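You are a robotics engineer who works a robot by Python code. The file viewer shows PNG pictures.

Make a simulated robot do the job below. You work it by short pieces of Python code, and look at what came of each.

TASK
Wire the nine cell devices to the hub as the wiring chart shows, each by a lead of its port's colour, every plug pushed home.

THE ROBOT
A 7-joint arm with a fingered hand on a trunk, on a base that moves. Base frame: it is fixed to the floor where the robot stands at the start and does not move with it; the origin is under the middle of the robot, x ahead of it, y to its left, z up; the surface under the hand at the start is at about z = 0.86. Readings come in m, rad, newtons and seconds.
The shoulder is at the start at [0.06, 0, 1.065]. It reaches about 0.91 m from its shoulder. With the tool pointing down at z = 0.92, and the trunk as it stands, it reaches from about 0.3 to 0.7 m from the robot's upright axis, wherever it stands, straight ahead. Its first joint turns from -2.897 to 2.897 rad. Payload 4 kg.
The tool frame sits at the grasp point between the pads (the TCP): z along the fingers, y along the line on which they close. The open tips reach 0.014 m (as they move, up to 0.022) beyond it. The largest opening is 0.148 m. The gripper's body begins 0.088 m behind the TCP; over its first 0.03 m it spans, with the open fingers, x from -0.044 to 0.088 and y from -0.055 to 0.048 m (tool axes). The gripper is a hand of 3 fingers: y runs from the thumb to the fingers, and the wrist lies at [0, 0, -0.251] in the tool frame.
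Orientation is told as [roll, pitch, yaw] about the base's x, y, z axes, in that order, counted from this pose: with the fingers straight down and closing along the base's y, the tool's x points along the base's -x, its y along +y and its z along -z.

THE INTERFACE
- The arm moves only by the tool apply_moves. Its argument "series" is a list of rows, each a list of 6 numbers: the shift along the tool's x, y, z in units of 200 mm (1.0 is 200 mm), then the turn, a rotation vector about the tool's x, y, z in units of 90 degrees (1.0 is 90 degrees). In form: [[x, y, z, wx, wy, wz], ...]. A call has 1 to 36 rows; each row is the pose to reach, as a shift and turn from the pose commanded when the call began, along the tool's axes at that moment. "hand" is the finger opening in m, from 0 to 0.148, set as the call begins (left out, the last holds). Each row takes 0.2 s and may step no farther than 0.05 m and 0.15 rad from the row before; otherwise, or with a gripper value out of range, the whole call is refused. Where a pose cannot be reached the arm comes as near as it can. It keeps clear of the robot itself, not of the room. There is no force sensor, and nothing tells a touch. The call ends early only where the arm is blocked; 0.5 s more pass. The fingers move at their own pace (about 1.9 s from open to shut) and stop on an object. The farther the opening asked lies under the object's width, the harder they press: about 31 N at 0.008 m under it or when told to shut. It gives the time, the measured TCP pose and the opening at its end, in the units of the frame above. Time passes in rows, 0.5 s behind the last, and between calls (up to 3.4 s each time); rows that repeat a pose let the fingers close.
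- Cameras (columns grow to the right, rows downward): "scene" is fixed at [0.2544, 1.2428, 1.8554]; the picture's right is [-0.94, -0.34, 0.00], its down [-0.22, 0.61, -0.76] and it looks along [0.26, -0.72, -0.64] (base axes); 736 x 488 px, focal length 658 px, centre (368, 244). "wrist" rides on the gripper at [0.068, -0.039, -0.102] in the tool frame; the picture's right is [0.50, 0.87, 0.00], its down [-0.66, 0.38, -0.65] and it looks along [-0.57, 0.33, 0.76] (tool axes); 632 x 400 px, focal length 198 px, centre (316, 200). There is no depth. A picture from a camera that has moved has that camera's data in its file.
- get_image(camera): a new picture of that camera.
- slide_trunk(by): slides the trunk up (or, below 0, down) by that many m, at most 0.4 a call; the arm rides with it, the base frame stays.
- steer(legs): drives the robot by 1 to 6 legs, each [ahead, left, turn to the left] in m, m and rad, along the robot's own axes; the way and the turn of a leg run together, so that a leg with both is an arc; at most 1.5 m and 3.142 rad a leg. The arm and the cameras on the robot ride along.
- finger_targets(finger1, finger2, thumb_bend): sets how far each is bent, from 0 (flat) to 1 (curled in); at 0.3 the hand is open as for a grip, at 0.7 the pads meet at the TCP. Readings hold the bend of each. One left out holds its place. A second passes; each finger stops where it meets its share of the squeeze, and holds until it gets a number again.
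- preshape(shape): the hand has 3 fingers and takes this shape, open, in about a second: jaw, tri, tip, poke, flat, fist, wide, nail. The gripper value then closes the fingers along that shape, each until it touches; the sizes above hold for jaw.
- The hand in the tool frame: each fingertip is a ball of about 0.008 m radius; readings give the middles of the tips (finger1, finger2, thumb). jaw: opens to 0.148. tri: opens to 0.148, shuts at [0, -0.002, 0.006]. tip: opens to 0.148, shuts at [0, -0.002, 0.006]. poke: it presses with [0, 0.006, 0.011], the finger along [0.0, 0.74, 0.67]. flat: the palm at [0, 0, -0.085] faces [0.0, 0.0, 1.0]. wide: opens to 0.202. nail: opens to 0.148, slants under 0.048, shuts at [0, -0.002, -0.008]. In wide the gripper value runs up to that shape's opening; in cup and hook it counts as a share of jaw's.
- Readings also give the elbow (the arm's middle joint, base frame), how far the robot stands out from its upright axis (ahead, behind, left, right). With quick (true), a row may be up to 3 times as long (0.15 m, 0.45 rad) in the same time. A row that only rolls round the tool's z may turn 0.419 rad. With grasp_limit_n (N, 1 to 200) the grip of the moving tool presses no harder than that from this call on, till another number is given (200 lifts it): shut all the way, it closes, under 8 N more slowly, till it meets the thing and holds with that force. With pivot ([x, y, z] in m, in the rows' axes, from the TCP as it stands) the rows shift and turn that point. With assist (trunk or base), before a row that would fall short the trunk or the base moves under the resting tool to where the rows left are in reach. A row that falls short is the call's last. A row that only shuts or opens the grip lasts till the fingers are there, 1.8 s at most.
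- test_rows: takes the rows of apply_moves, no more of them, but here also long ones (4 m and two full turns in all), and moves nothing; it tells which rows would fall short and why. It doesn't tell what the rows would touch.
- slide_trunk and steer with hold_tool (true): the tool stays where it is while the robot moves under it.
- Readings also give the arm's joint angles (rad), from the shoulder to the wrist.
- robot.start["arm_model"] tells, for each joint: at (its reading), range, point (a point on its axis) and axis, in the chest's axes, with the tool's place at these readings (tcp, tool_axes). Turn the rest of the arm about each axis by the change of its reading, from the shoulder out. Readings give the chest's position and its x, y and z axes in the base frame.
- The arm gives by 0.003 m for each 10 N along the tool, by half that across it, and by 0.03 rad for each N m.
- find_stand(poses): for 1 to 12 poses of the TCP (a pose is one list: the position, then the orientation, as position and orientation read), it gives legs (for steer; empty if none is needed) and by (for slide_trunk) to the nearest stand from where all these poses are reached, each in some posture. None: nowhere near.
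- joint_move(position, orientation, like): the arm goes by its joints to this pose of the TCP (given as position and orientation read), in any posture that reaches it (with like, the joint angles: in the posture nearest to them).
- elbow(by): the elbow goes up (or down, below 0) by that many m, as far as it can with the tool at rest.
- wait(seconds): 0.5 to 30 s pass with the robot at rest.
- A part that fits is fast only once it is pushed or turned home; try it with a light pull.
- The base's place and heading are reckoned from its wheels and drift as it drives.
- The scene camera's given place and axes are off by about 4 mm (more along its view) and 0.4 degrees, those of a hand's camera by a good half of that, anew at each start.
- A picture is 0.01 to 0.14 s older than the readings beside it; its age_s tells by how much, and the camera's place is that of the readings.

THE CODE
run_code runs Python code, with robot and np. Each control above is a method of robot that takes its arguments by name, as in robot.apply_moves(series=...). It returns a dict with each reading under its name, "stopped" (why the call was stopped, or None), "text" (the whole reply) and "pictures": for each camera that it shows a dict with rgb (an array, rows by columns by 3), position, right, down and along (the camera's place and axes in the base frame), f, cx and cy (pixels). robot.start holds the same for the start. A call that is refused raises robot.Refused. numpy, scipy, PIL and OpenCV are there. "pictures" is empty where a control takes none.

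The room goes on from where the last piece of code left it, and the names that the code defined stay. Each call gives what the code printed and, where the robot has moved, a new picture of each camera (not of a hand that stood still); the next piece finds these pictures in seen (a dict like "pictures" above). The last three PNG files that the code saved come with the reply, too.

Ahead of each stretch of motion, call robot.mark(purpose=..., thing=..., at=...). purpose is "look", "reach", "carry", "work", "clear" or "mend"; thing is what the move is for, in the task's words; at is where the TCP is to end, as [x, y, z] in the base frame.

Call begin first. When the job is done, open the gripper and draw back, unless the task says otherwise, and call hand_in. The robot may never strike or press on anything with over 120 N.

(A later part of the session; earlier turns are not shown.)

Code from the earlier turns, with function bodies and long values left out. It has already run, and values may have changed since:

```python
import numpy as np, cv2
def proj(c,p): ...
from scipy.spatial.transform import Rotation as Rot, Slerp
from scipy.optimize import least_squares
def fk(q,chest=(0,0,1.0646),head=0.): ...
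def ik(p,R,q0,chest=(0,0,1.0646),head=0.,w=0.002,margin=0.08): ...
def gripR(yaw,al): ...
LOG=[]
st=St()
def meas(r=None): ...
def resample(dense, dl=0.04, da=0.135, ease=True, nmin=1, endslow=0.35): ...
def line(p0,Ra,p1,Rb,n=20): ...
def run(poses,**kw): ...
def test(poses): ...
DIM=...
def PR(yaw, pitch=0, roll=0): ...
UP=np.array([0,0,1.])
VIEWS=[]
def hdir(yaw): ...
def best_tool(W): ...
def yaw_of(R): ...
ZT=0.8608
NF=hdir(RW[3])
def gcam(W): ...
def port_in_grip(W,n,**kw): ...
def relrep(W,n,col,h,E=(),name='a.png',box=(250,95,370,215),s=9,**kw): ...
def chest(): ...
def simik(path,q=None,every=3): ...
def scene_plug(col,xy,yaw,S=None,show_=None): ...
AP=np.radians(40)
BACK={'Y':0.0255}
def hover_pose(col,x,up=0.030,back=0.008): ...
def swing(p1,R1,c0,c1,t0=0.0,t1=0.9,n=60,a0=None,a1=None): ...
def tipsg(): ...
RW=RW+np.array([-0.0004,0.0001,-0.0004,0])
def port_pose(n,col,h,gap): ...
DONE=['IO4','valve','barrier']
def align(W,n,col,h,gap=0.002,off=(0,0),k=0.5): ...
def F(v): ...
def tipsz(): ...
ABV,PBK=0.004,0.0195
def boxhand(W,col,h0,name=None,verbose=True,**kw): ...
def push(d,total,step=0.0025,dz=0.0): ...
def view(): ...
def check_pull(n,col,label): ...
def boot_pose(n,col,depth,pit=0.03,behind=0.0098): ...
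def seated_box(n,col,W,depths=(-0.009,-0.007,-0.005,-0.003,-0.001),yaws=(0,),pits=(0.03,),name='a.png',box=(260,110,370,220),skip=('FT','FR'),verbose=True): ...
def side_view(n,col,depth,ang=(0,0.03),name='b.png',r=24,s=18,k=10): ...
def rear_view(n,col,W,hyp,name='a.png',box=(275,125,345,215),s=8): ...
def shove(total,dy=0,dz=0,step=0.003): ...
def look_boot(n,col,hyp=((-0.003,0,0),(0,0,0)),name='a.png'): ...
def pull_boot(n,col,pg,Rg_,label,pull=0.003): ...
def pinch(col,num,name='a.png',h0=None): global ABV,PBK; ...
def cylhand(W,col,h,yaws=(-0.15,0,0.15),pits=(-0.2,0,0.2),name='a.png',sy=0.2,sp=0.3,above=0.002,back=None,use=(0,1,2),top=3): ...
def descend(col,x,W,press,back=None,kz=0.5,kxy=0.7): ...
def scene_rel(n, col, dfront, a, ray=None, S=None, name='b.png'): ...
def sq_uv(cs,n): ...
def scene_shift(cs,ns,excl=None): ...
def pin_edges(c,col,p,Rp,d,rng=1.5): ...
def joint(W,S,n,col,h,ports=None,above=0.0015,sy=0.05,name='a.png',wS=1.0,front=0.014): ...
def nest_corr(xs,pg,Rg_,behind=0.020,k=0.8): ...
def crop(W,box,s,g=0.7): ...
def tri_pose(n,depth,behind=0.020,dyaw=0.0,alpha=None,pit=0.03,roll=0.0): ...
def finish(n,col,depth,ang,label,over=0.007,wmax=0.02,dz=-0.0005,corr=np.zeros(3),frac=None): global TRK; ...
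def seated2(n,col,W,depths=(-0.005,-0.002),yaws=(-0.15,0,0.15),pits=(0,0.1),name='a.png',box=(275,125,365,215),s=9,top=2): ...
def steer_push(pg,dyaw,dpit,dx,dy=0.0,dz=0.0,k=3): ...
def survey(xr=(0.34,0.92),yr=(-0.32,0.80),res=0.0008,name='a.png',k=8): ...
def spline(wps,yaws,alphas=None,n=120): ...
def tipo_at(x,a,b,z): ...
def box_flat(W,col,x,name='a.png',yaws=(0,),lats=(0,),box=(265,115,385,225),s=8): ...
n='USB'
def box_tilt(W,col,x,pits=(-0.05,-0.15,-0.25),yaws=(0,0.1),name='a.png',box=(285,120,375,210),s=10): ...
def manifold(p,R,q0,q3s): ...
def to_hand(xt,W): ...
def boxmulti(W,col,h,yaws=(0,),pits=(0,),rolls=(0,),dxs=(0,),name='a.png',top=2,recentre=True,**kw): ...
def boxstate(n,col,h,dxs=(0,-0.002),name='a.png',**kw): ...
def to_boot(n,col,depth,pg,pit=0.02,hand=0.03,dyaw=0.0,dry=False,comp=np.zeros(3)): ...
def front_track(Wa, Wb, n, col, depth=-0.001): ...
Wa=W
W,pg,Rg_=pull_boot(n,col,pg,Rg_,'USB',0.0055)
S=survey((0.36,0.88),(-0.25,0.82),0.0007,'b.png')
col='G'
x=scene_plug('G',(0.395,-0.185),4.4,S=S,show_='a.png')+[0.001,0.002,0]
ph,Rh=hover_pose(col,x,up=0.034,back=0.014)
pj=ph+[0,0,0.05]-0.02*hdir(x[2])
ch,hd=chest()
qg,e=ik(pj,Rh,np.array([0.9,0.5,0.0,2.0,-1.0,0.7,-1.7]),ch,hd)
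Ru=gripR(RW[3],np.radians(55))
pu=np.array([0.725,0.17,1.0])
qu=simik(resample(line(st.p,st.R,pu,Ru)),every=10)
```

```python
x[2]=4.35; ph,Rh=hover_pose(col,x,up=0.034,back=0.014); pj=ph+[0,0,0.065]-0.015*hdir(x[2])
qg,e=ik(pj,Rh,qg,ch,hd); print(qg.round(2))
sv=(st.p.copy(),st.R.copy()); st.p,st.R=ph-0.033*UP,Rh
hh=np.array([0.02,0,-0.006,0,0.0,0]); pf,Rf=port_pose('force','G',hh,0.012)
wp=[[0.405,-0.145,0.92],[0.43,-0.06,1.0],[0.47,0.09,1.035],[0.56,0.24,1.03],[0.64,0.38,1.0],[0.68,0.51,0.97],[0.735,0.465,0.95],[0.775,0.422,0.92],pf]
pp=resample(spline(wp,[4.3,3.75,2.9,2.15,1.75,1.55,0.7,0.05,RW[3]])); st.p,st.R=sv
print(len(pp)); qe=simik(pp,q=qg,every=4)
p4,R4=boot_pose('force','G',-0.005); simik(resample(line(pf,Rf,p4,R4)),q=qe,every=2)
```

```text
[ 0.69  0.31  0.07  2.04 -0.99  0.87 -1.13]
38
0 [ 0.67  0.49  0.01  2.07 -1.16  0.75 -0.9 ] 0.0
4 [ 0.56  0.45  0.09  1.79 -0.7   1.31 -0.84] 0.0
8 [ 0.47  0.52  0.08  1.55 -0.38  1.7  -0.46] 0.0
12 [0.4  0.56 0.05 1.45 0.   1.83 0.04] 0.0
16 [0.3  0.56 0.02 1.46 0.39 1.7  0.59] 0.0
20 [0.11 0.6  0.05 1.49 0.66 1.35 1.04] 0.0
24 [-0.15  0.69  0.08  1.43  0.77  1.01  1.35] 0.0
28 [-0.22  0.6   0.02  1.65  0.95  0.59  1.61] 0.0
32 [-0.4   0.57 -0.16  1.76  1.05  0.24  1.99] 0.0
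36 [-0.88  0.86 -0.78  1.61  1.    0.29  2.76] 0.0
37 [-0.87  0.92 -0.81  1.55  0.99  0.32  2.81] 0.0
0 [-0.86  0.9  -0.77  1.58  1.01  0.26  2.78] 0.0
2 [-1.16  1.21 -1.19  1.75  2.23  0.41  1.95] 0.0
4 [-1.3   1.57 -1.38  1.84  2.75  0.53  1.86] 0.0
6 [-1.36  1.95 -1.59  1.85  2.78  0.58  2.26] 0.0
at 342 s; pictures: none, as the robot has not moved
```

```python
def leave_up(frm,pu,Ru,back=0.022,hand=0.029):
    p0,Rs=st.p.copy(),st.R.copy(); pa=p0-back*NF+0.002*UP; first=[(p0,Rs),(p0-0.3*back*NF,Rs),(pa,Rs)]
    st.p=pa; rest=resample(swing(pu,Ru,-0.03*NF+0.04*UP,-0.02*UP,0.1,1.0),endslow=0.6); st.p=p0; path=first+rest
    r=test(path)
    if 'every row is in reach' not in r['text']: return False
    robot.mark(purpose='clear',thing='plug in the %s port'%frm,at=list(map(float,pu))); run(path,hand=hand); return True
def R2rpy(R):
    R0=np.diag([-1.,1,-1]); return Rot.from_matrix(R@R0.T).as_euler('xyz')
print(R2rpy(meas()[1]),st.last['orientation'])
def jmove(p,R,like):
    r=robot.joint_move(position=list(map(float,p)),orientation=list(map(float,R2rpy(R))),like=list(map(float,like))); st.last=r; LOG.append(r); st.p,st.R=np.array(p,float),R.copy()
    pm,Rm=meas(r); print('t',r['t'],'err',((pm-st.p)*1e3).round(1),Rot.from_matrix(Rm@R.T).as_rotvec().round(3),r['joint angles'],r['stopped']); return r
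if np.allclose(R2rpy(meas()[1]),st.last['orientation'],atol=0.01) and leave_up('USB',np.array([0.72,0.165,1.02]),gripR(RW[3],np.radians(55))):
    robot.mark(purpose='reach',thing='free plug of the green lead, for the force sensor',at=ph.tolist())
    jmove(pj,Rh,qg)
    run(resample(line(st.p,st.R,ph,Rh),dl=0.035,endslow=0.4)); st.last=robot.finger_targets(thumb_bend=1.0); tipsz()
    W=view(); x=box_flat(W,'G',x,'a.png',(-0.15,0,0.15),(-0.003,0,0.003)); side_view('USB','B',0.0)
```

```text
[-1.314 -0.006  1.534] [-1.314, -0.006, 1.534]
every row is in reach
fingertips at the last pose, as now bent (base frame): [[0.723, 0.156, 1.014], [0.725, 0.173, 1.015], [0.727, 0.165, 1.021]]
t 344.6 rows 8 err mm [ 0.  -2.3  0.2] rad [ 0.003 -0.007 -0.003] q [1.089, 0.489, 1.07, 2.133, 0.714, -0.311, 2.077] 
Traceback (most recent call last):
  File "code239", line 15, in <module>
    jmove(pj,Rh,qg)
    ~~~~~^^^^^^^^^^
  File "code239", line 11, in jmove
    r=robot.joint_move(position=list(map(float,p)),orientation=list(map(float,R2rpy(R))),like=list(map(float,like))); st.last=r; LOG.append(r); st.p,st.R=np.array(p,float),R.copy()
Refused: it found no way there; nothing moved
at 345 s; pictures: scene, wrist
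```

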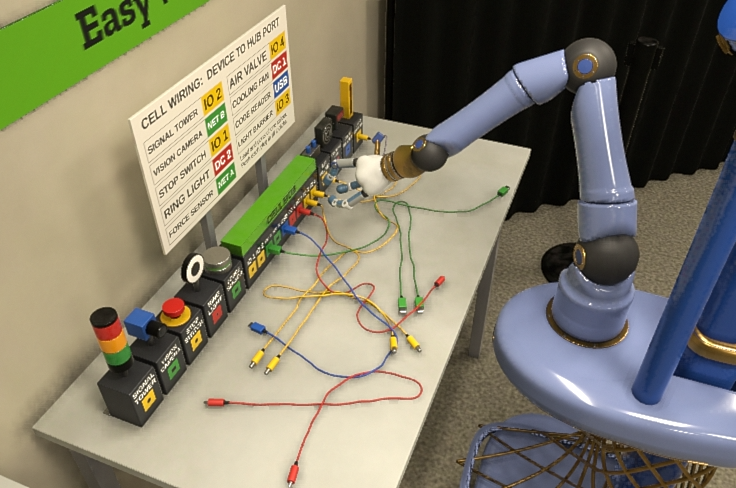

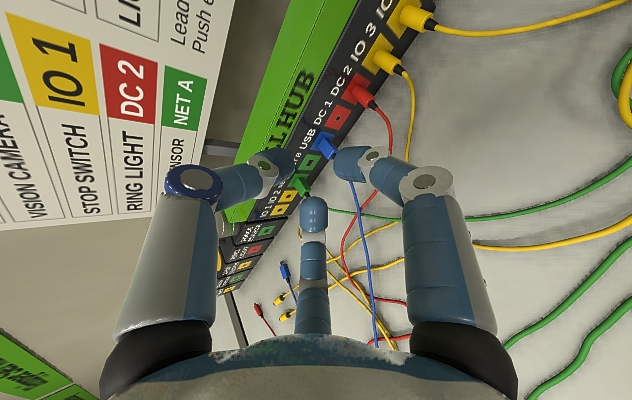

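```python
q0=np.array(st.last['joint angles'])
for zz in(0.0,0.03):
  qs=manifold(pj+[0,0,zz],Rh,qg,[0.0,0.4,0.8,1.2,1.6])
  for q_ in qs:
    P=np.array([fk(q0+(q_-q0)*t,ch,hd)[0] for t in np.linspace(0,1,21)]); ln=P[0]+np.linspace(0,1,21)[:,None]*(P[-1]-P[0])
    print('   sink',round(min(P[0,2],P[-1,2])-P[:,2].min(),3),'dev',round(np.linalg.norm(P-ln,axis=1).max(),3))
```

```text
[ 0.62  0.31  0.    2.04 -0.97  0.85 -1.14] 0.0
[ 0.97  0.33  0.4   2.04 -1.09  0.95 -1.07] 0.0
[ 1.29  0.42  0.8   2.04 -1.21  1.09 -0.99] 0.0
[ 1.56  0.63  1.2   2.04 -1.39  1.34 -0.92] 0.0
[ 1.67  1.12  1.6   2.04 -1.69  1.84 -0.9 ] 0.0
   sink 0.071 dev 0.122
   sink 0.062 dev 0.122
   sink 0.058 dev 0.128
   sink 0.06 dev 0.149
   sink 0.072 dev 0.207
[ 0.62  0.26  0.    2.01 -0.91  0.9  -1.24] 0.0
[ 0.97  0.28  0.4   2.01 -1.01  0.98 -1.17] 0.0
[ 1.3   0.35  0.8   2.01 -1.12  1.09 -1.1 ] 0.0
[ 1.58  0.53  1.2   2.01 -1.29  1.3  -1.01] 0.0
[ 1.69  0.99  1.6   2.01 -1.59  1.78 -0.95] 0.0
   sink 0.081 dev 0.123
   sink 0.072 dev 0.121
   sink 0.066 dev 0.125
   sink 0.068 dev 0.143
   sink 0.08 dev 0.198
at 345 s; pictures: none, as the robot has not moved
```

```python
best=[]
for pe,ye,ae in(([0.50,-0.02,0.98],3.6,30),([0.46,-0.07,0.97],4.0,35),([0.43,-0.10,0.96],4.25,40),([0.55,0.02,0.98],3.0,25),([0.43,-0.10,0.96],4.25,30)):
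    Re=gripR(ye,np.radians(ae))
    for q3 in(0.4,0.8):
        f=lambda z:(lambda pp,RR,_:np.r_[pp-pe,0.3*Rot.from_matrix(RR@Re.T).as_rotvec()])(*fk(np.r_[z[:2],q3,z[2:]],ch,hd))
        z=least_squares(f,[1.0,0.4,1.9,-0.7,1.1,-0.6]).x; q_=np.r_[z[:2],q3,z[2:]]
        P=np.array([fk(q0+(q_-q0)*t,ch,hd)[0] for t in np.linspace(0,1,21)]); print(pe,ye,ae,q_.round(2),'sink',round(min(P[0,2],P[-1,2])-P[:,2].min(),3),'minz',P[:,2].min().round(3)); best.append((pe,Re,q_))
```

```text
[0.5, -0.02, 0.98] 3.6 30 [ 0.7   0.59  0.4   1.54 -0.58  1.48 -0.6 ] sink 0.047 minz 0.933
[0.5, -0.02, 0.98] 3.6 30 [ 0.95  0.7   0.8   1.54 -0.78  1.6  -0.45] sink 0.037 minz 0.943
[0.46, -0.07, 0.97] 4.0 35 [ 0.78  0.48  0.4   1.8  -0.81  1.25 -0.85] sink 0.055 minz 0.915
[0.46, -0.07, 0.97] 4.0 35 [ 1.07  0.58  0.8   1.8  -0.98  1.39 -0.73] sink 0.048 minz 0.922
[0.43, -0.1, 0.96] 4.25 40 [ 0.85  0.4   0.4   2.02 -1.04  1.06 -0.9 ] sink 0.06 minz 0.9
[0.43, -0.1, 0.96] 4.25 40 [ 1.17  0.5   0.8   2.02 -1.18  1.21 -0.82] sink 0.055 minz 0.905
[0.55, 0.02, 0.98] 3.0 25 [ 0.67  0.74  0.4   1.26 -0.34  1.63 -0.12] sink 0.028 minz 0.952
[0.55, 0.02, 0.98] 3.0 25 [ 0.88  0.84  0.8   1.26 -0.57  1.72  0.05] sink 0.016 minz 0.964
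[0.43, -0.1, 0.96] 4.25 30 [ 0.94  0.36  0.4   1.98 -0.84  0.96 -1.13] sink 0.04 minz 0.92
[0.43, -0.1, 0.96] 4.25 30 [ 1.26  0.45  0.8   1.98 -1.    1.09 -1.02] sink 0.036 minz 0.924
at 345 s; pictures: none, as the robot has not moved
```

```python
pe,Re,q_=best[8]; jmove(pe,Re,q_)
path=resample(line(st.p,st.R,ph,Rh),dl=0.03,endslow=0.4); r=test(path)
if 'every row is in reach' in r['text']:
    run(path); st.last=robot.finger_targets(thumb_bend=1.0); tipsz()
    W=view(); x=box_flat(W,'G',x,'a.png',(-0.15,0,0.15),(-0.003,0,0.003)); side_view('USB','B',0.0)
```

```text
t 347.9 err [-0.2  0.1 -0.1] [-0.    -0.002  0.003] [0.934, 0.358, 0.394, 1.981, -0.84, 0.956, -1.138] None
every row is in reach
fingertips at the last pose, as now bent (base frame): [[0.388, -0.14, 0.903], [0.425, -0.154, 0.903], [0.398, -0.17, 0.924]]
t 349.1 rows 4 err mm [ 0.4  0.2 -1.7] rad [0.006 0.001 0.   ] q [0.873, 0.471, 0.253, 2.068, -1.225, 0.836, -0.902] 
tips [[-4.6, -19.6, -11.6], [-5.1, 18.6, -11.3]] above table [40.7 40.9] [0.62, 0.62, 1.0]
flat [ 0.3888 -0.1821  4.3335] score 54.8 n 72 rms 0.30
at 350 s; pictures: scene, wrist, a.png, b.png
```

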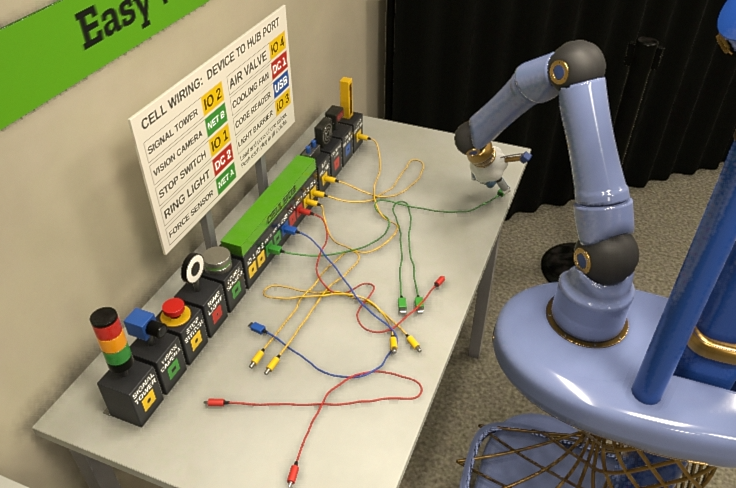

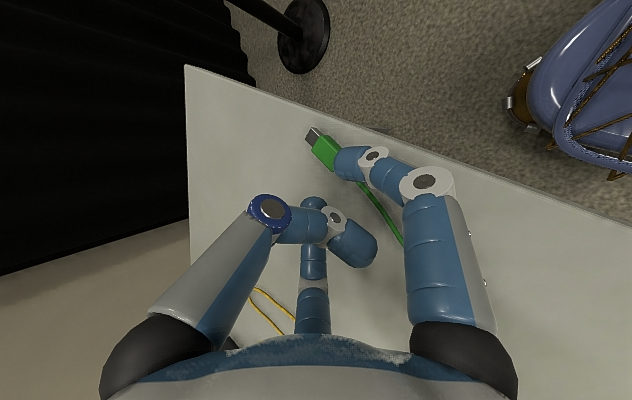

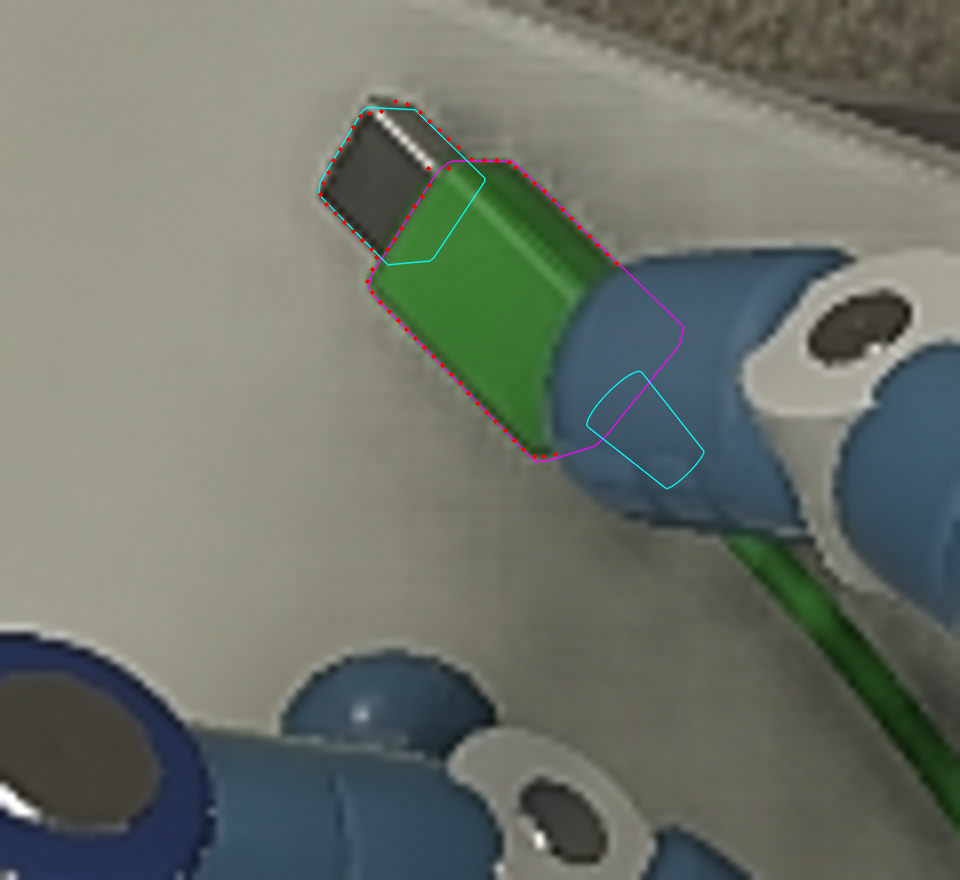

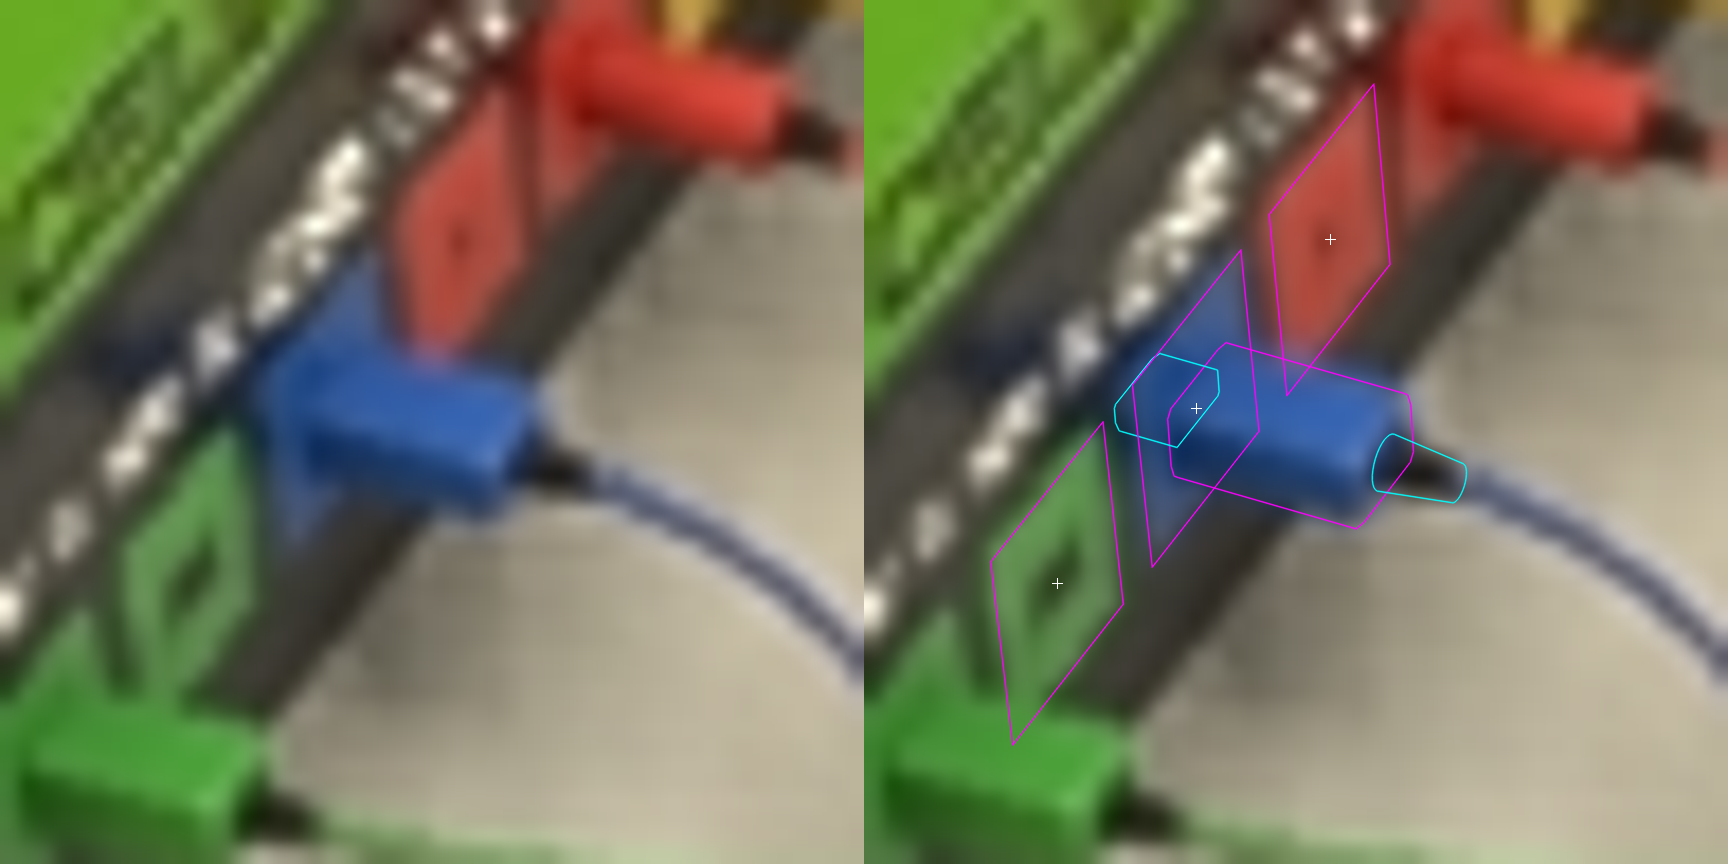

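```python
def box_descend(col,x,W,zt=0.0078,back=None):
    pb,Rb=best_tool(W); lag=(pb-st.p)*[0.7,0.7,0.6]; Rg=gripR(x[2],AP); bk=back or BACK[col]
    p1=tipo_at(x,-bk,0,zt)-lag; hgt=st.p[2]-p1[2]; top=min(0.016,hgt); pm=p1+top*UP-0.001*hdir(x[2])
    path=resample(line(st.p,st.R,pm,Rg),dl=0.013,da=0.1,ease=False)+[(p1+0.4*top*UP,Rg),(p1+0.08*top*UP,Rg),(p1,Rg)]
    run(path); tipsz(); W=view(); x2=box_flat(W,col,x,'a.png'); pb,Rb=best_tool(W); tt=pb+np.array(st.last['fingertips'])[:2]@Rb.T
    q=(tt-np.r_[x2[:2],ZT])@PR(x2[2]); print('tips in plug frame',(q*1e3).round(1).tolist(),'hand z %.1f cmd %.1f'%((pb[2]-ZT)*1e3,(st.p[2]-ZT)*1e3)); return W,x2,q
def box_pinch(col,x,W0):
    global ABV,PBK
    h0=to_hand(np.r_[x[:2],ZT+DIM[col]['h']/2,x[2],0,0] if len(x)==3 else x,W0); h0[0]+=0.002
    st.last=robot.finger_targets(finger1=0.9,finger2=0.9); tipsz(); W=view(); h,E=boxmulti(W,col,h0,(0,),(0,-0.1))
    t=tipsg()[:2].mean(0); q=(t-h[:3])@PR(*h[3:]); ABV,PBK=q[2],-q[0]; return h
W,x,q=box_descend('G',x,W)
if abs(q[:,1].mean())<0.002 and 0.007<q[:,2].mean()<0.0098 and st.p[2]-ZT>0.0175: h=box_pinch('G',x,W)
```

```text
t 351.7 rows 5 err mm [-0.3 -1.3 -0.1] rad [-0.006 -0.002  0.001] q [0.869, 0.555, 0.197, 2.072, -1.332, 0.784, -0.789] 
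tips [[-4.6, -19.6, -11.6], [-5.1, 18.6, -11.3]] above table [8.  8.4] [0.62, 0.63, 1.0]
flat [ 0.3892 -0.183   4.3403] score 82.7 n 113 rms 0.31
tips in plug frame [[-21.5, -20.7, 8.0], [-21.7, 17.5, 8.3]] hand z 19.8 cmd 20.0
tips [[-0.9, -14.9, -8.7], [-1.1, 13.6, -8.1]] above table [10.7 11.5] [0.66, 0.66, 1.0]
in hand 133.6 172 [ 19.6  -0.8 -11.1] [-0.016 -0.037 -0.005] sd [0.3 0.4 0.6] [0.008 0.012 0.015] pinch [-20.7  -0.1   2. ]
in hand 131.4 170 [ 19.6  -0.9 -11. ] [-0.017 -0.035 -0.004] sd [0.3 0.4 0.6] [0.008 0.012 0.015] pinch [-20.7  -0.1   1.9]
at 353 s; pictures: scene, wrist, a.png
```

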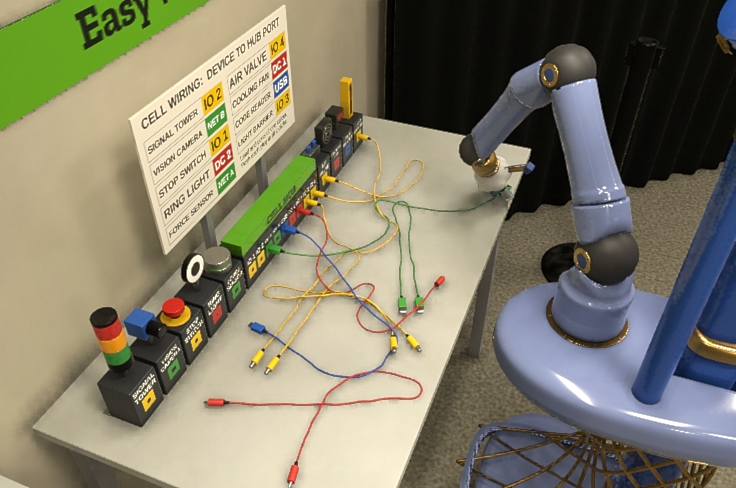

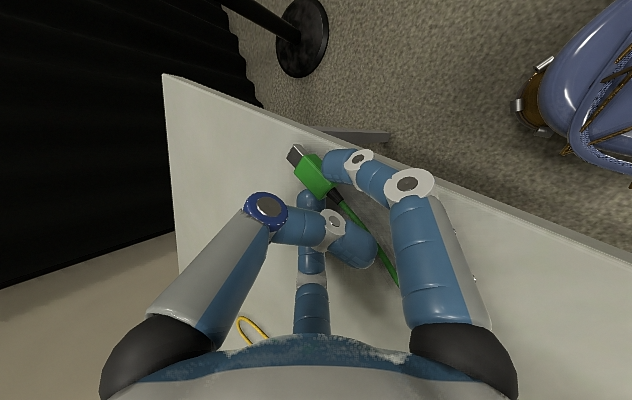

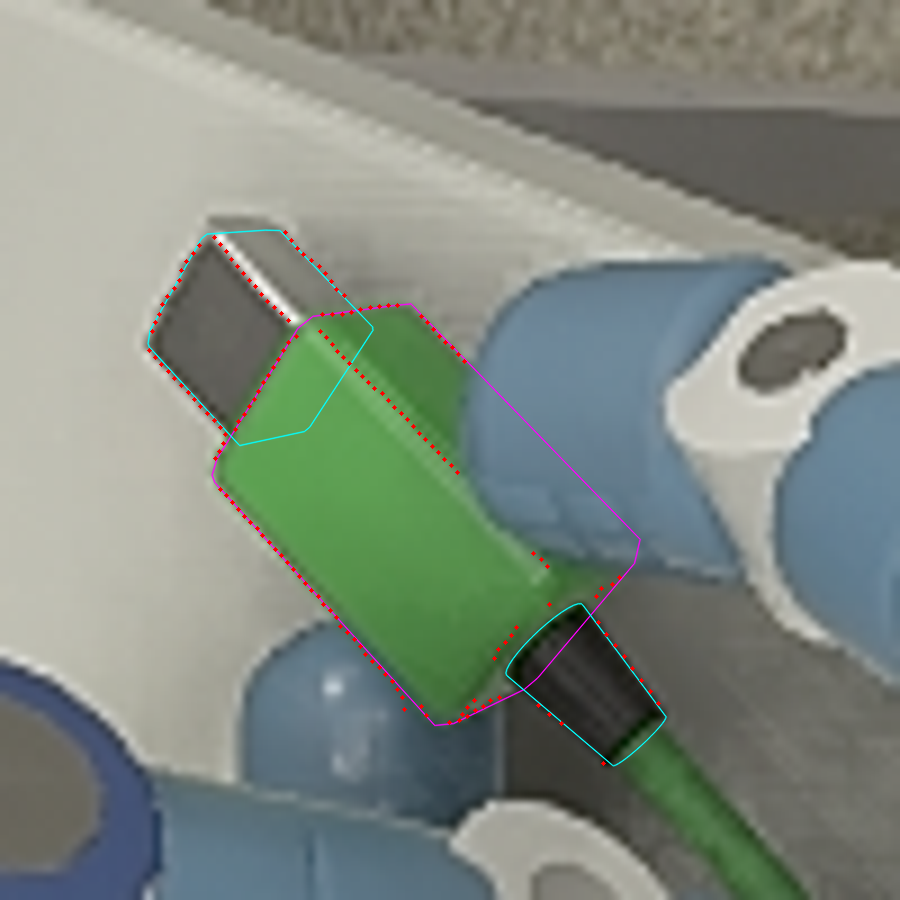

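```python
n='force'; pf,Rf=port_pose(n,col,h,0.012); a52=np.radians(52)
wp=[st.p+[0.004,0.008,0.035],[0.425,-0.065,0.985],[0.47,0.085,1.02],[0.555,0.225,1.005],[0.635,0.345,0.97]]
path=resample(spline(wp,[4.3,3.7,2.85,2.15,1.72],[None,None,np.radians(45),a52,a52]),endslow=0.4); r=test(path); print(len(path))
if 'every row is in reach' in r['text']:
    robot.mark(purpose='carry',thing='green plug to the force sensor',at=pf.tolist())
    run(path); tipsz(); W=view(); h,E=boxmulti(W,col,h,(0,),(0,0.15)); S=survey((0.36,0.88),(-0.3,0.6),0.0007,'b.png')
```

```text
every row is in reach
fingertips at the last pose, as now bent (base frame): [[0.65, 0.348, 0.962], [0.621, 0.344, 0.962], [0.642, 0.298, 0.97]]
23
t 357.9 rows 23 err mm [1.  0.5 3.1] rad [-0.002  0.001  0.004] q [0.335, 0.723, 0.236, 1.518, 0.728, 1.321, 0.941] 
tips [[-0.9, -14.9, -8.7], [-1.1, 13.6, -8.1]] above table [103.6 104.2] [0.66, 0.66, 1.0]
in hand 130.3 171 [ 20.2  -0.2 -10.5] [-0.001  0.034  0.015] sd [0.3 0.5 0.8] [0.008 0.013 0.018] pinch [-21.1  -0.4   2.8]
in hand 130.0 171 [ 20.2  -0.2 -10.5] [0.001 0.031 0.014] sd [0.3 0.4 0.8] [0.008 0.012 0.018] pinch [-21.1  -0.4   2.8]
at 358 s; pictures: scene, wrist, a.png, b.png
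```

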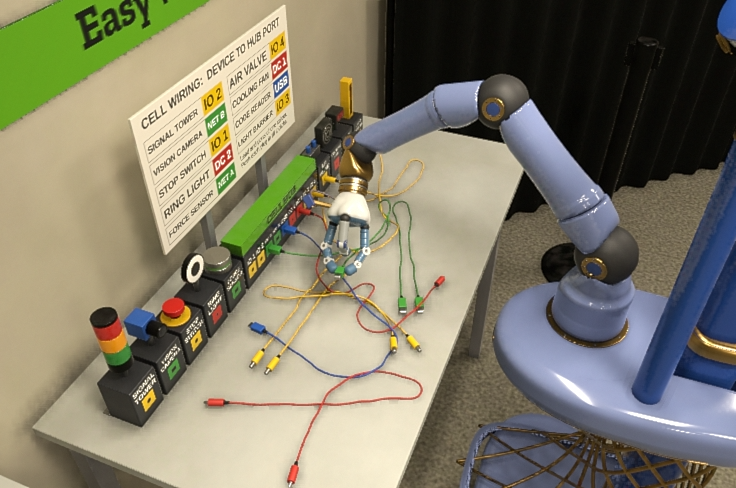

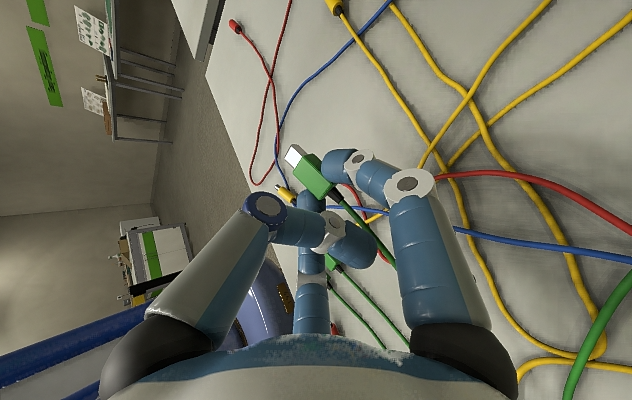

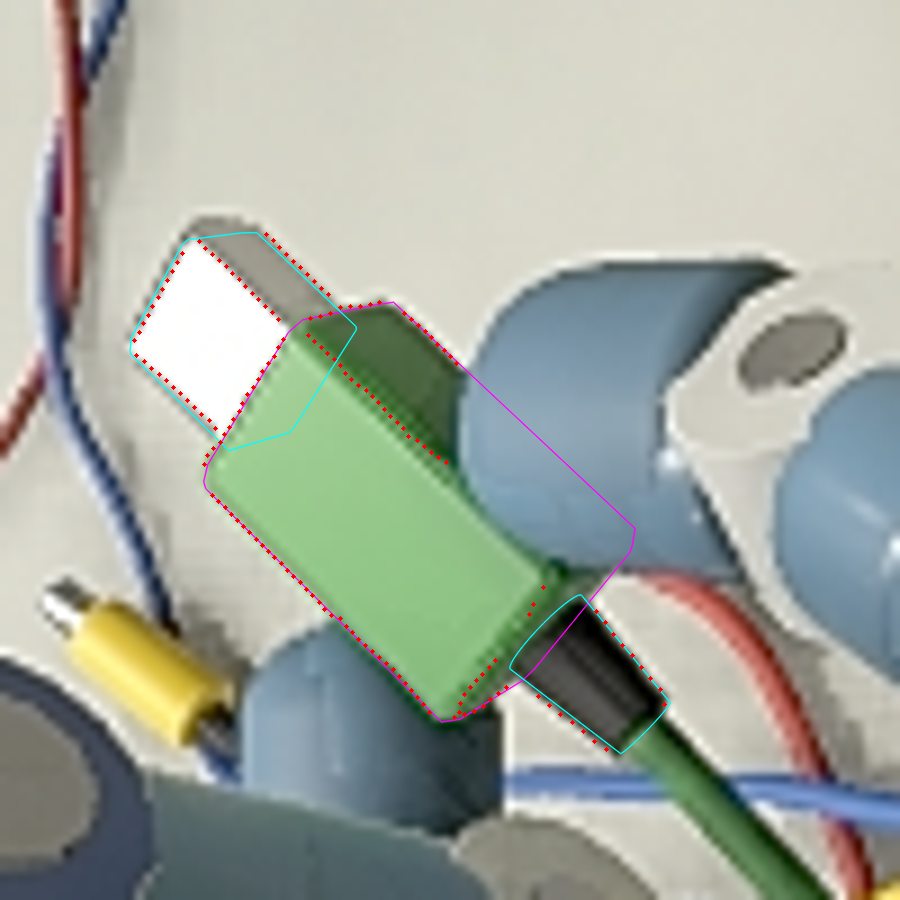

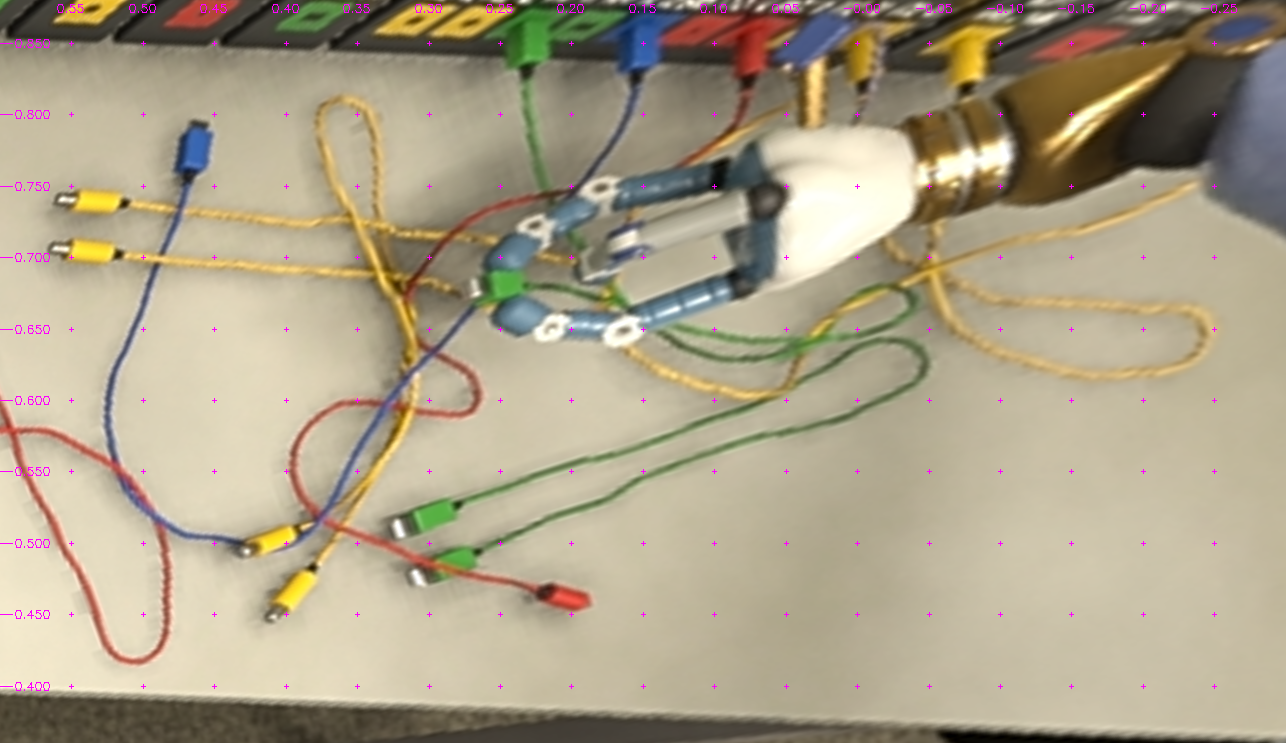

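```python
path=resample(spline([[0.652,0.43,0.96],[0.675,0.515,0.955]],[1.58,1.5]),dl=0.025,endslow=0.5); r=test(path)
if 'every row is in reach' in r['text']:
    run(path); tipsz(); W=view(); h,E=boxmulti(W,col,h,(0,),(0,0.15)); S=survey((0.36,0.88),(-0.3,0.6),0.0007,'b.png')
```

```text
every row is in reach
fingertips at the last pose, as now bent (base frame): [[0.69, 0.515, 0.947], [0.661, 0.517, 0.947], [0.672, 0.467, 0.955]]
t 360.2 rows 9 err mm [0.7 0.5 1.6] rad [ 0.    -0.005  0.   ] q [0.065, 0.737, 0.312, 1.573, 0.941, 0.878, 1.145] 
tips [[-0.9, -14.9, -8.7], [-1.1, 13.6, -8.1]] above table [87.2 87.7] [0.66, 0.66, 1.0]
in hand 85.8 147 [ 20.2   0.4 -12.2] [ 0.033 -0.042 -0.036] sd [0.4 0.5 0.8] [0.01  0.016 0.021] pinch [-21.4  -0.5   2.9]
in hand 85.8 147 [ 20.2   0.4 -12.2] [ 0.032 -0.041 -0.033] sd [0.4 0.5 0.8] [0.01  0.016 0.022] pinch [-21.4  -0.5   2.9]
at 360 s; pictures: scene, wrist, a.png, b.png
```

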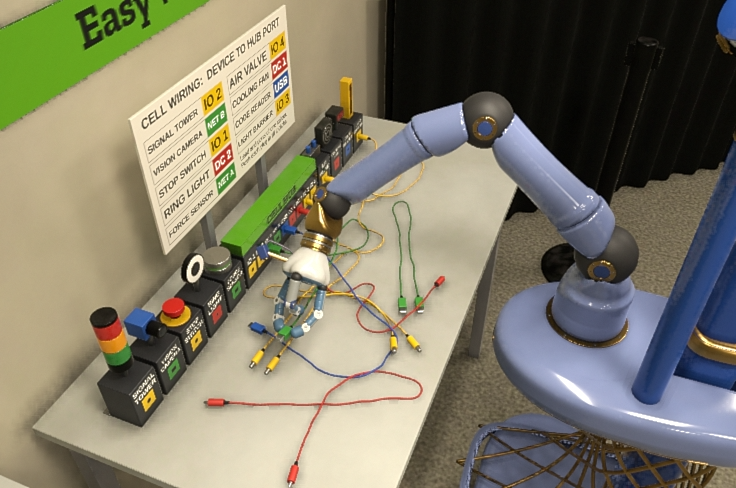

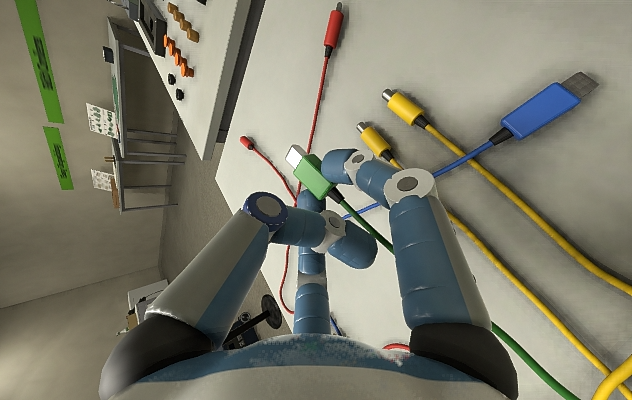

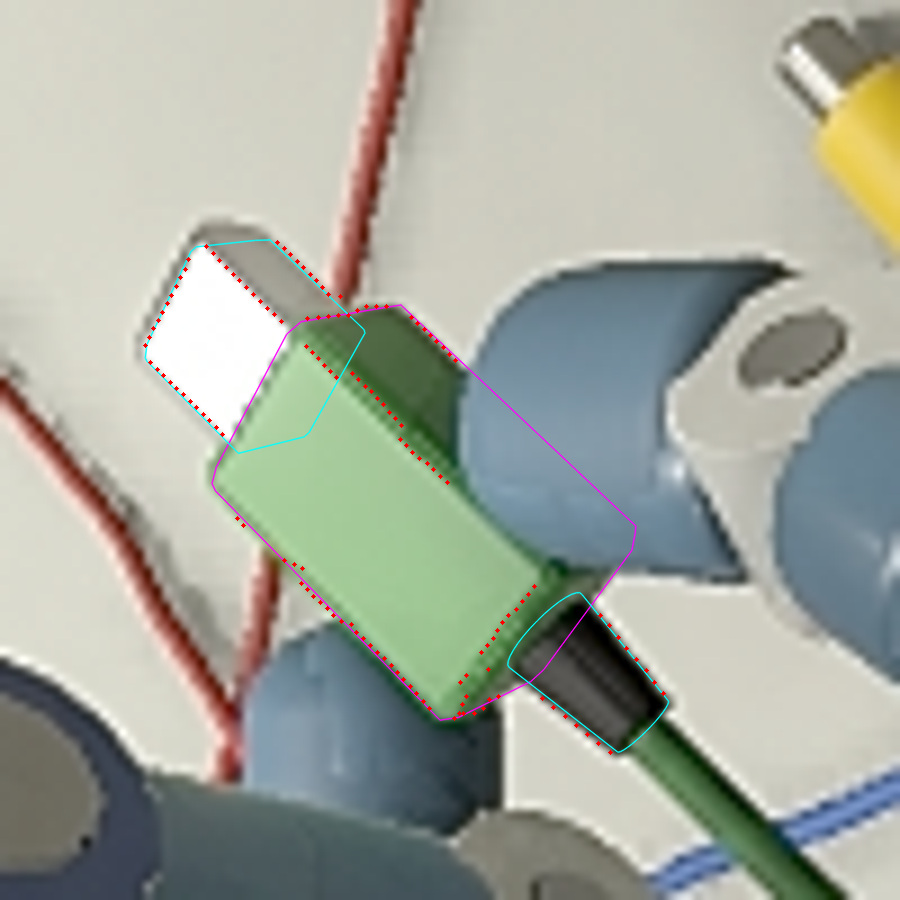

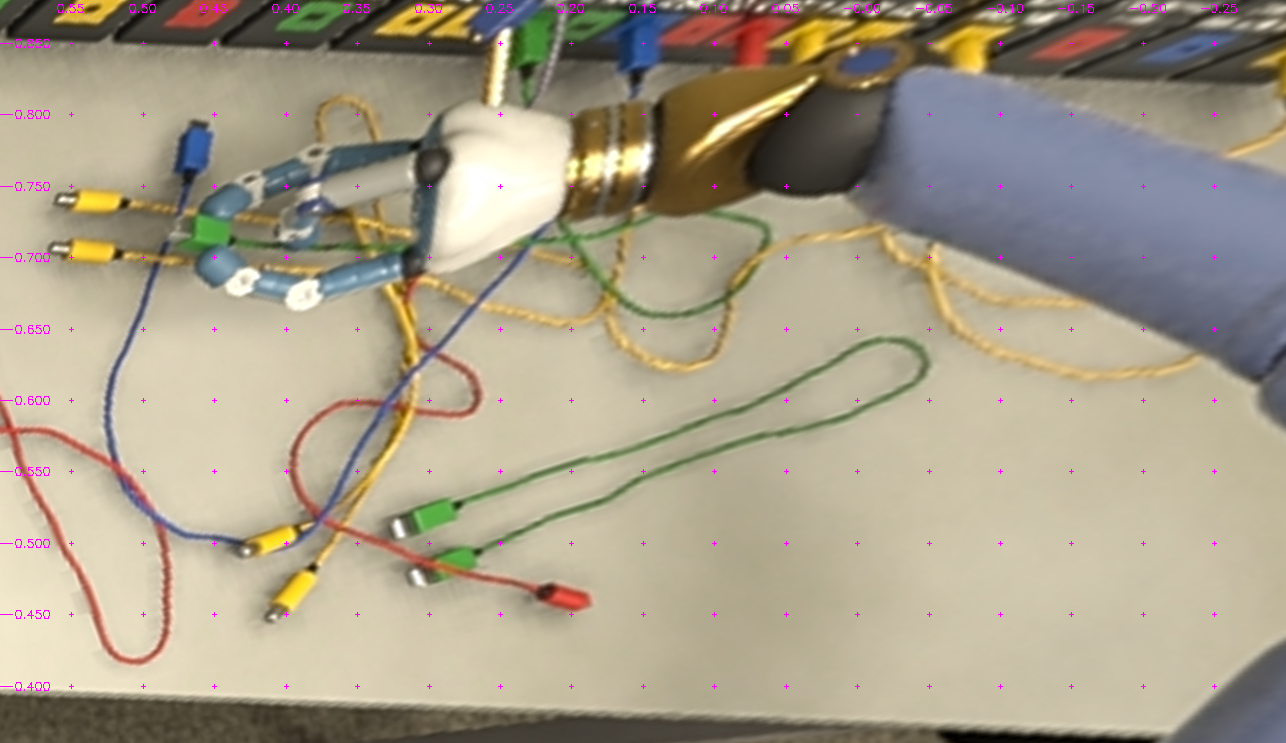

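```python
h=np.array([0.0202,0.0,-0.0112,0.012,0.01,0.0]); pf,Rf=port_pose(n,col,h,0.012)
path=resample(spline([[0.735,0.475,0.948],[0.778,0.424,0.922],pf],[0.75,0.08,yaw_of(Rf)],[np.radians(45),Rf,Rf]),endslow=0.25); r=test(path+[(pf+0.02*NF,Rf)]); simik(path)
if 'every row is in reach' in r['text']:
    run(path); tipsz(); W=view(); h,E=boxmulti(W,col,h,(0,),(-0.05,0.1),name=None)
    d,a,xp=relrep(W,n,col,h,E,name='a.png',box=(260,115,370,215),s=8)
```

```text
every row is in reach
fingertips at the last pose, as now bent (base frame): [[0.82, 0.4, 0.904], [0.821, 0.429, 0.904], [0.776, 0.417, 0.925]]
0 [0.07 0.72 0.31 1.61 0.97 0.82 1.16] 0.0
3 [0.03 0.62 0.29 1.74 1.14 0.5  1.28] 0.0
6 [-0.1   0.58  0.19  1.78  1.22  0.23  1.54] 0.0
9 [-0.57  0.63 -0.34  1.74  1.1   0.18  2.16] 0.0
12 [-0.89  0.9  -0.84  1.55  0.96  0.4   2.83] 0.0
13 [-0.89  0.94 -0.86  1.5   0.95  0.42  2.89] 0.0
t 363.4 rows 14 err mm [-1.1  0.4 -0.7] rad [ 0.001 -0.004  0.003] q [-0.888, 0.942, -0.864, 1.503, 0.962, 0.419, 2.88] 
tips [[-0.9, -14.9, -8.7], [-1.1, 13.6, -8.1]] above table [42.5 43.2] [0.66, 0.66, 1.0]
in hand 128.2 174 [ 19.9  -0.1 -10.9] [ 0.039 -0.008  0.001] sd [0.3 0.4 0.7] [0.007 0.011 0.015] pinch [-20.9   0.3   2.3]
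in hand 126.7 173 [ 19.9  -0.1 -10.9] [ 0.04  -0.008  0.002] sd [0.3 0.4 0.7] [0.007 0.011 0.015] pinch [-20.9   0.3   2.3]
port force [0.8448 0.4132 0.9017] rot [ 0.0003  0.0013 -0.0015] sq 0.03001 sd [0.13 0.07 0.2  2.59 2.53 1.89 0.04] n {'ring': 5, 'force': 36, 'IO1': 23, 'IO2': 0} rms px 0.09
tip vs hole mm (in,left,up) [-11.81   1.58  -1.18] body front [-23.8    1.22  -1.02] yaw,pitch,roll [ 0.03  -0.014  0.001]
at 363 s; pictures: scene, wrist, a.png
```

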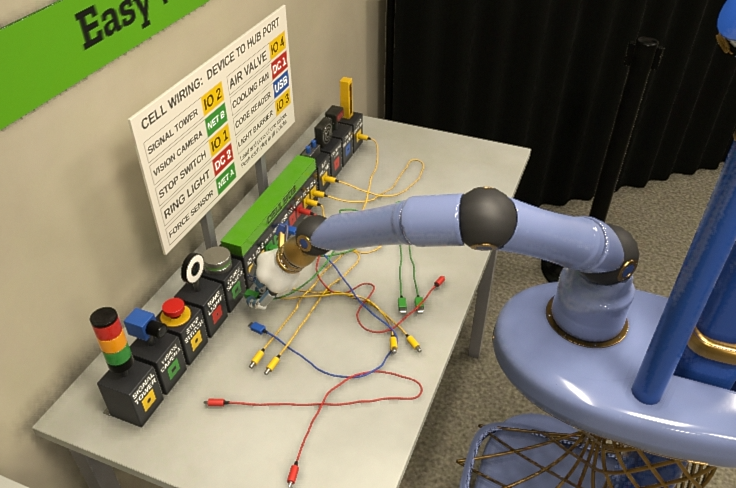

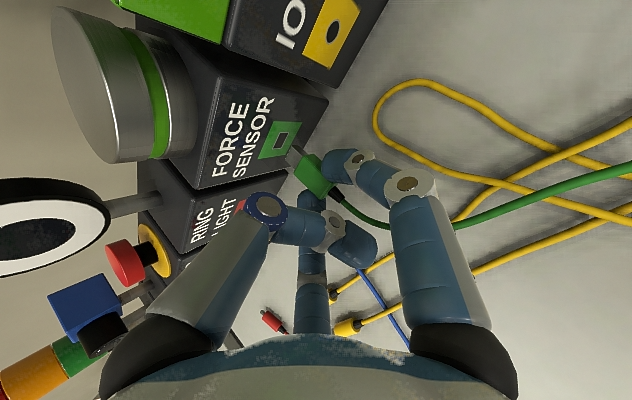

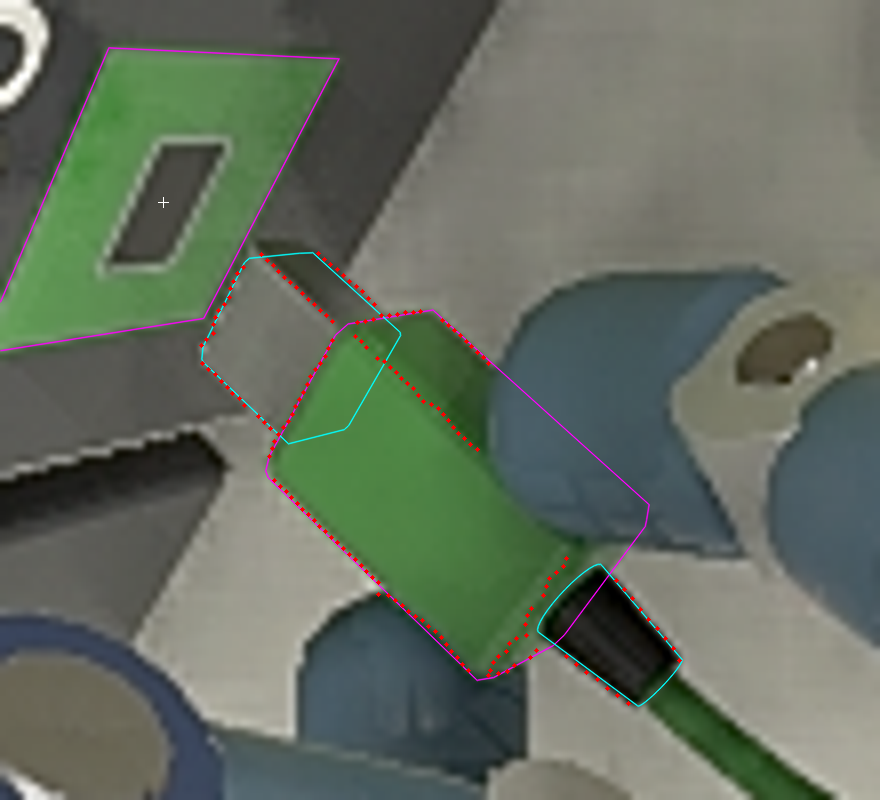

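```python
robot.mark(purpose='work',thing='put the green plug into the force sensor',at=(st.p+NF*0.02).tolist())
if align(W,n,col,h,gap=0.003) is not None:
    W=view(); h2,E=boxhand(W,col,h,tip=False); d,a,xp=relrep(W,n,col,0.5*(h+h2),name='b.png',verbose=False,box=(260,115,370,215),s=8)
    if max(abs(d[1:]))<0.0015 and d[0]<-0.0015:
        push(d*[1,.85,.85],-d[0]+0.009,dz=0.0008); W,h2,d,a=boxstate(n,col,h2)
```

```text
t 364.3 rows 3 err mm [-0.1  0.   0.3] rad [ 0.001 -0.003 -0.   ] q [-0.916, 0.998, -0.939, 1.47, 1.019, 0.456, 2.901] 
in hand [ 19.98   0.6  -11.73] [ 0.049 -0.008 -0.037] sd [0.35 0.48 0.9 ] [0.008 0.014 0.02 ] n 130 rms 0.3 pinch [-21.   -0.3   3.2] bias [ 0.5 -0.6  0.   0.4  0.  -0.1  0.4  0.   0.   0.   0.   0.   0. ]
tip vs hole mm (in,left,up) [-3.27 -0.02 -0.53] body front [-15.27  -0.06  -0.53] yaw,pitch,roll [ 0.004 -0.    -0.019]
t 365.9 rows 6 err mm [-2.1  0.1  0.8] rad [-0.    -0.002  0.002] q [-0.894, 1.023, -0.949, 1.414, 1.007, 0.489, 2.925] 
in hand 66.5 113 [ 17.9  -0.3 -12.3] [0.013 0.002 0.048] sd [0.3 0.5 0.9] [0.012 0.018 0.025] pinch [-20.2  -0.2   3.2]
hand [-25.1   1.1  13.3] lag [-1.7  1.1  0.5]
tips [[-2.5, -15.0, -8.8], [-2.1, 13.1, -9.6]] above table [45.4 44.5] [0.65, 0.66, 1.0]
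tip vs hole mm (in,left,up) [ 4.78 -0.21  1.19] body front [-7.21  0.11  1.1 ] yaw,pitch,roll [-0.027  0.008  0.047]
at 366 s; pictures: scene, wrist, b.png, a.png
```

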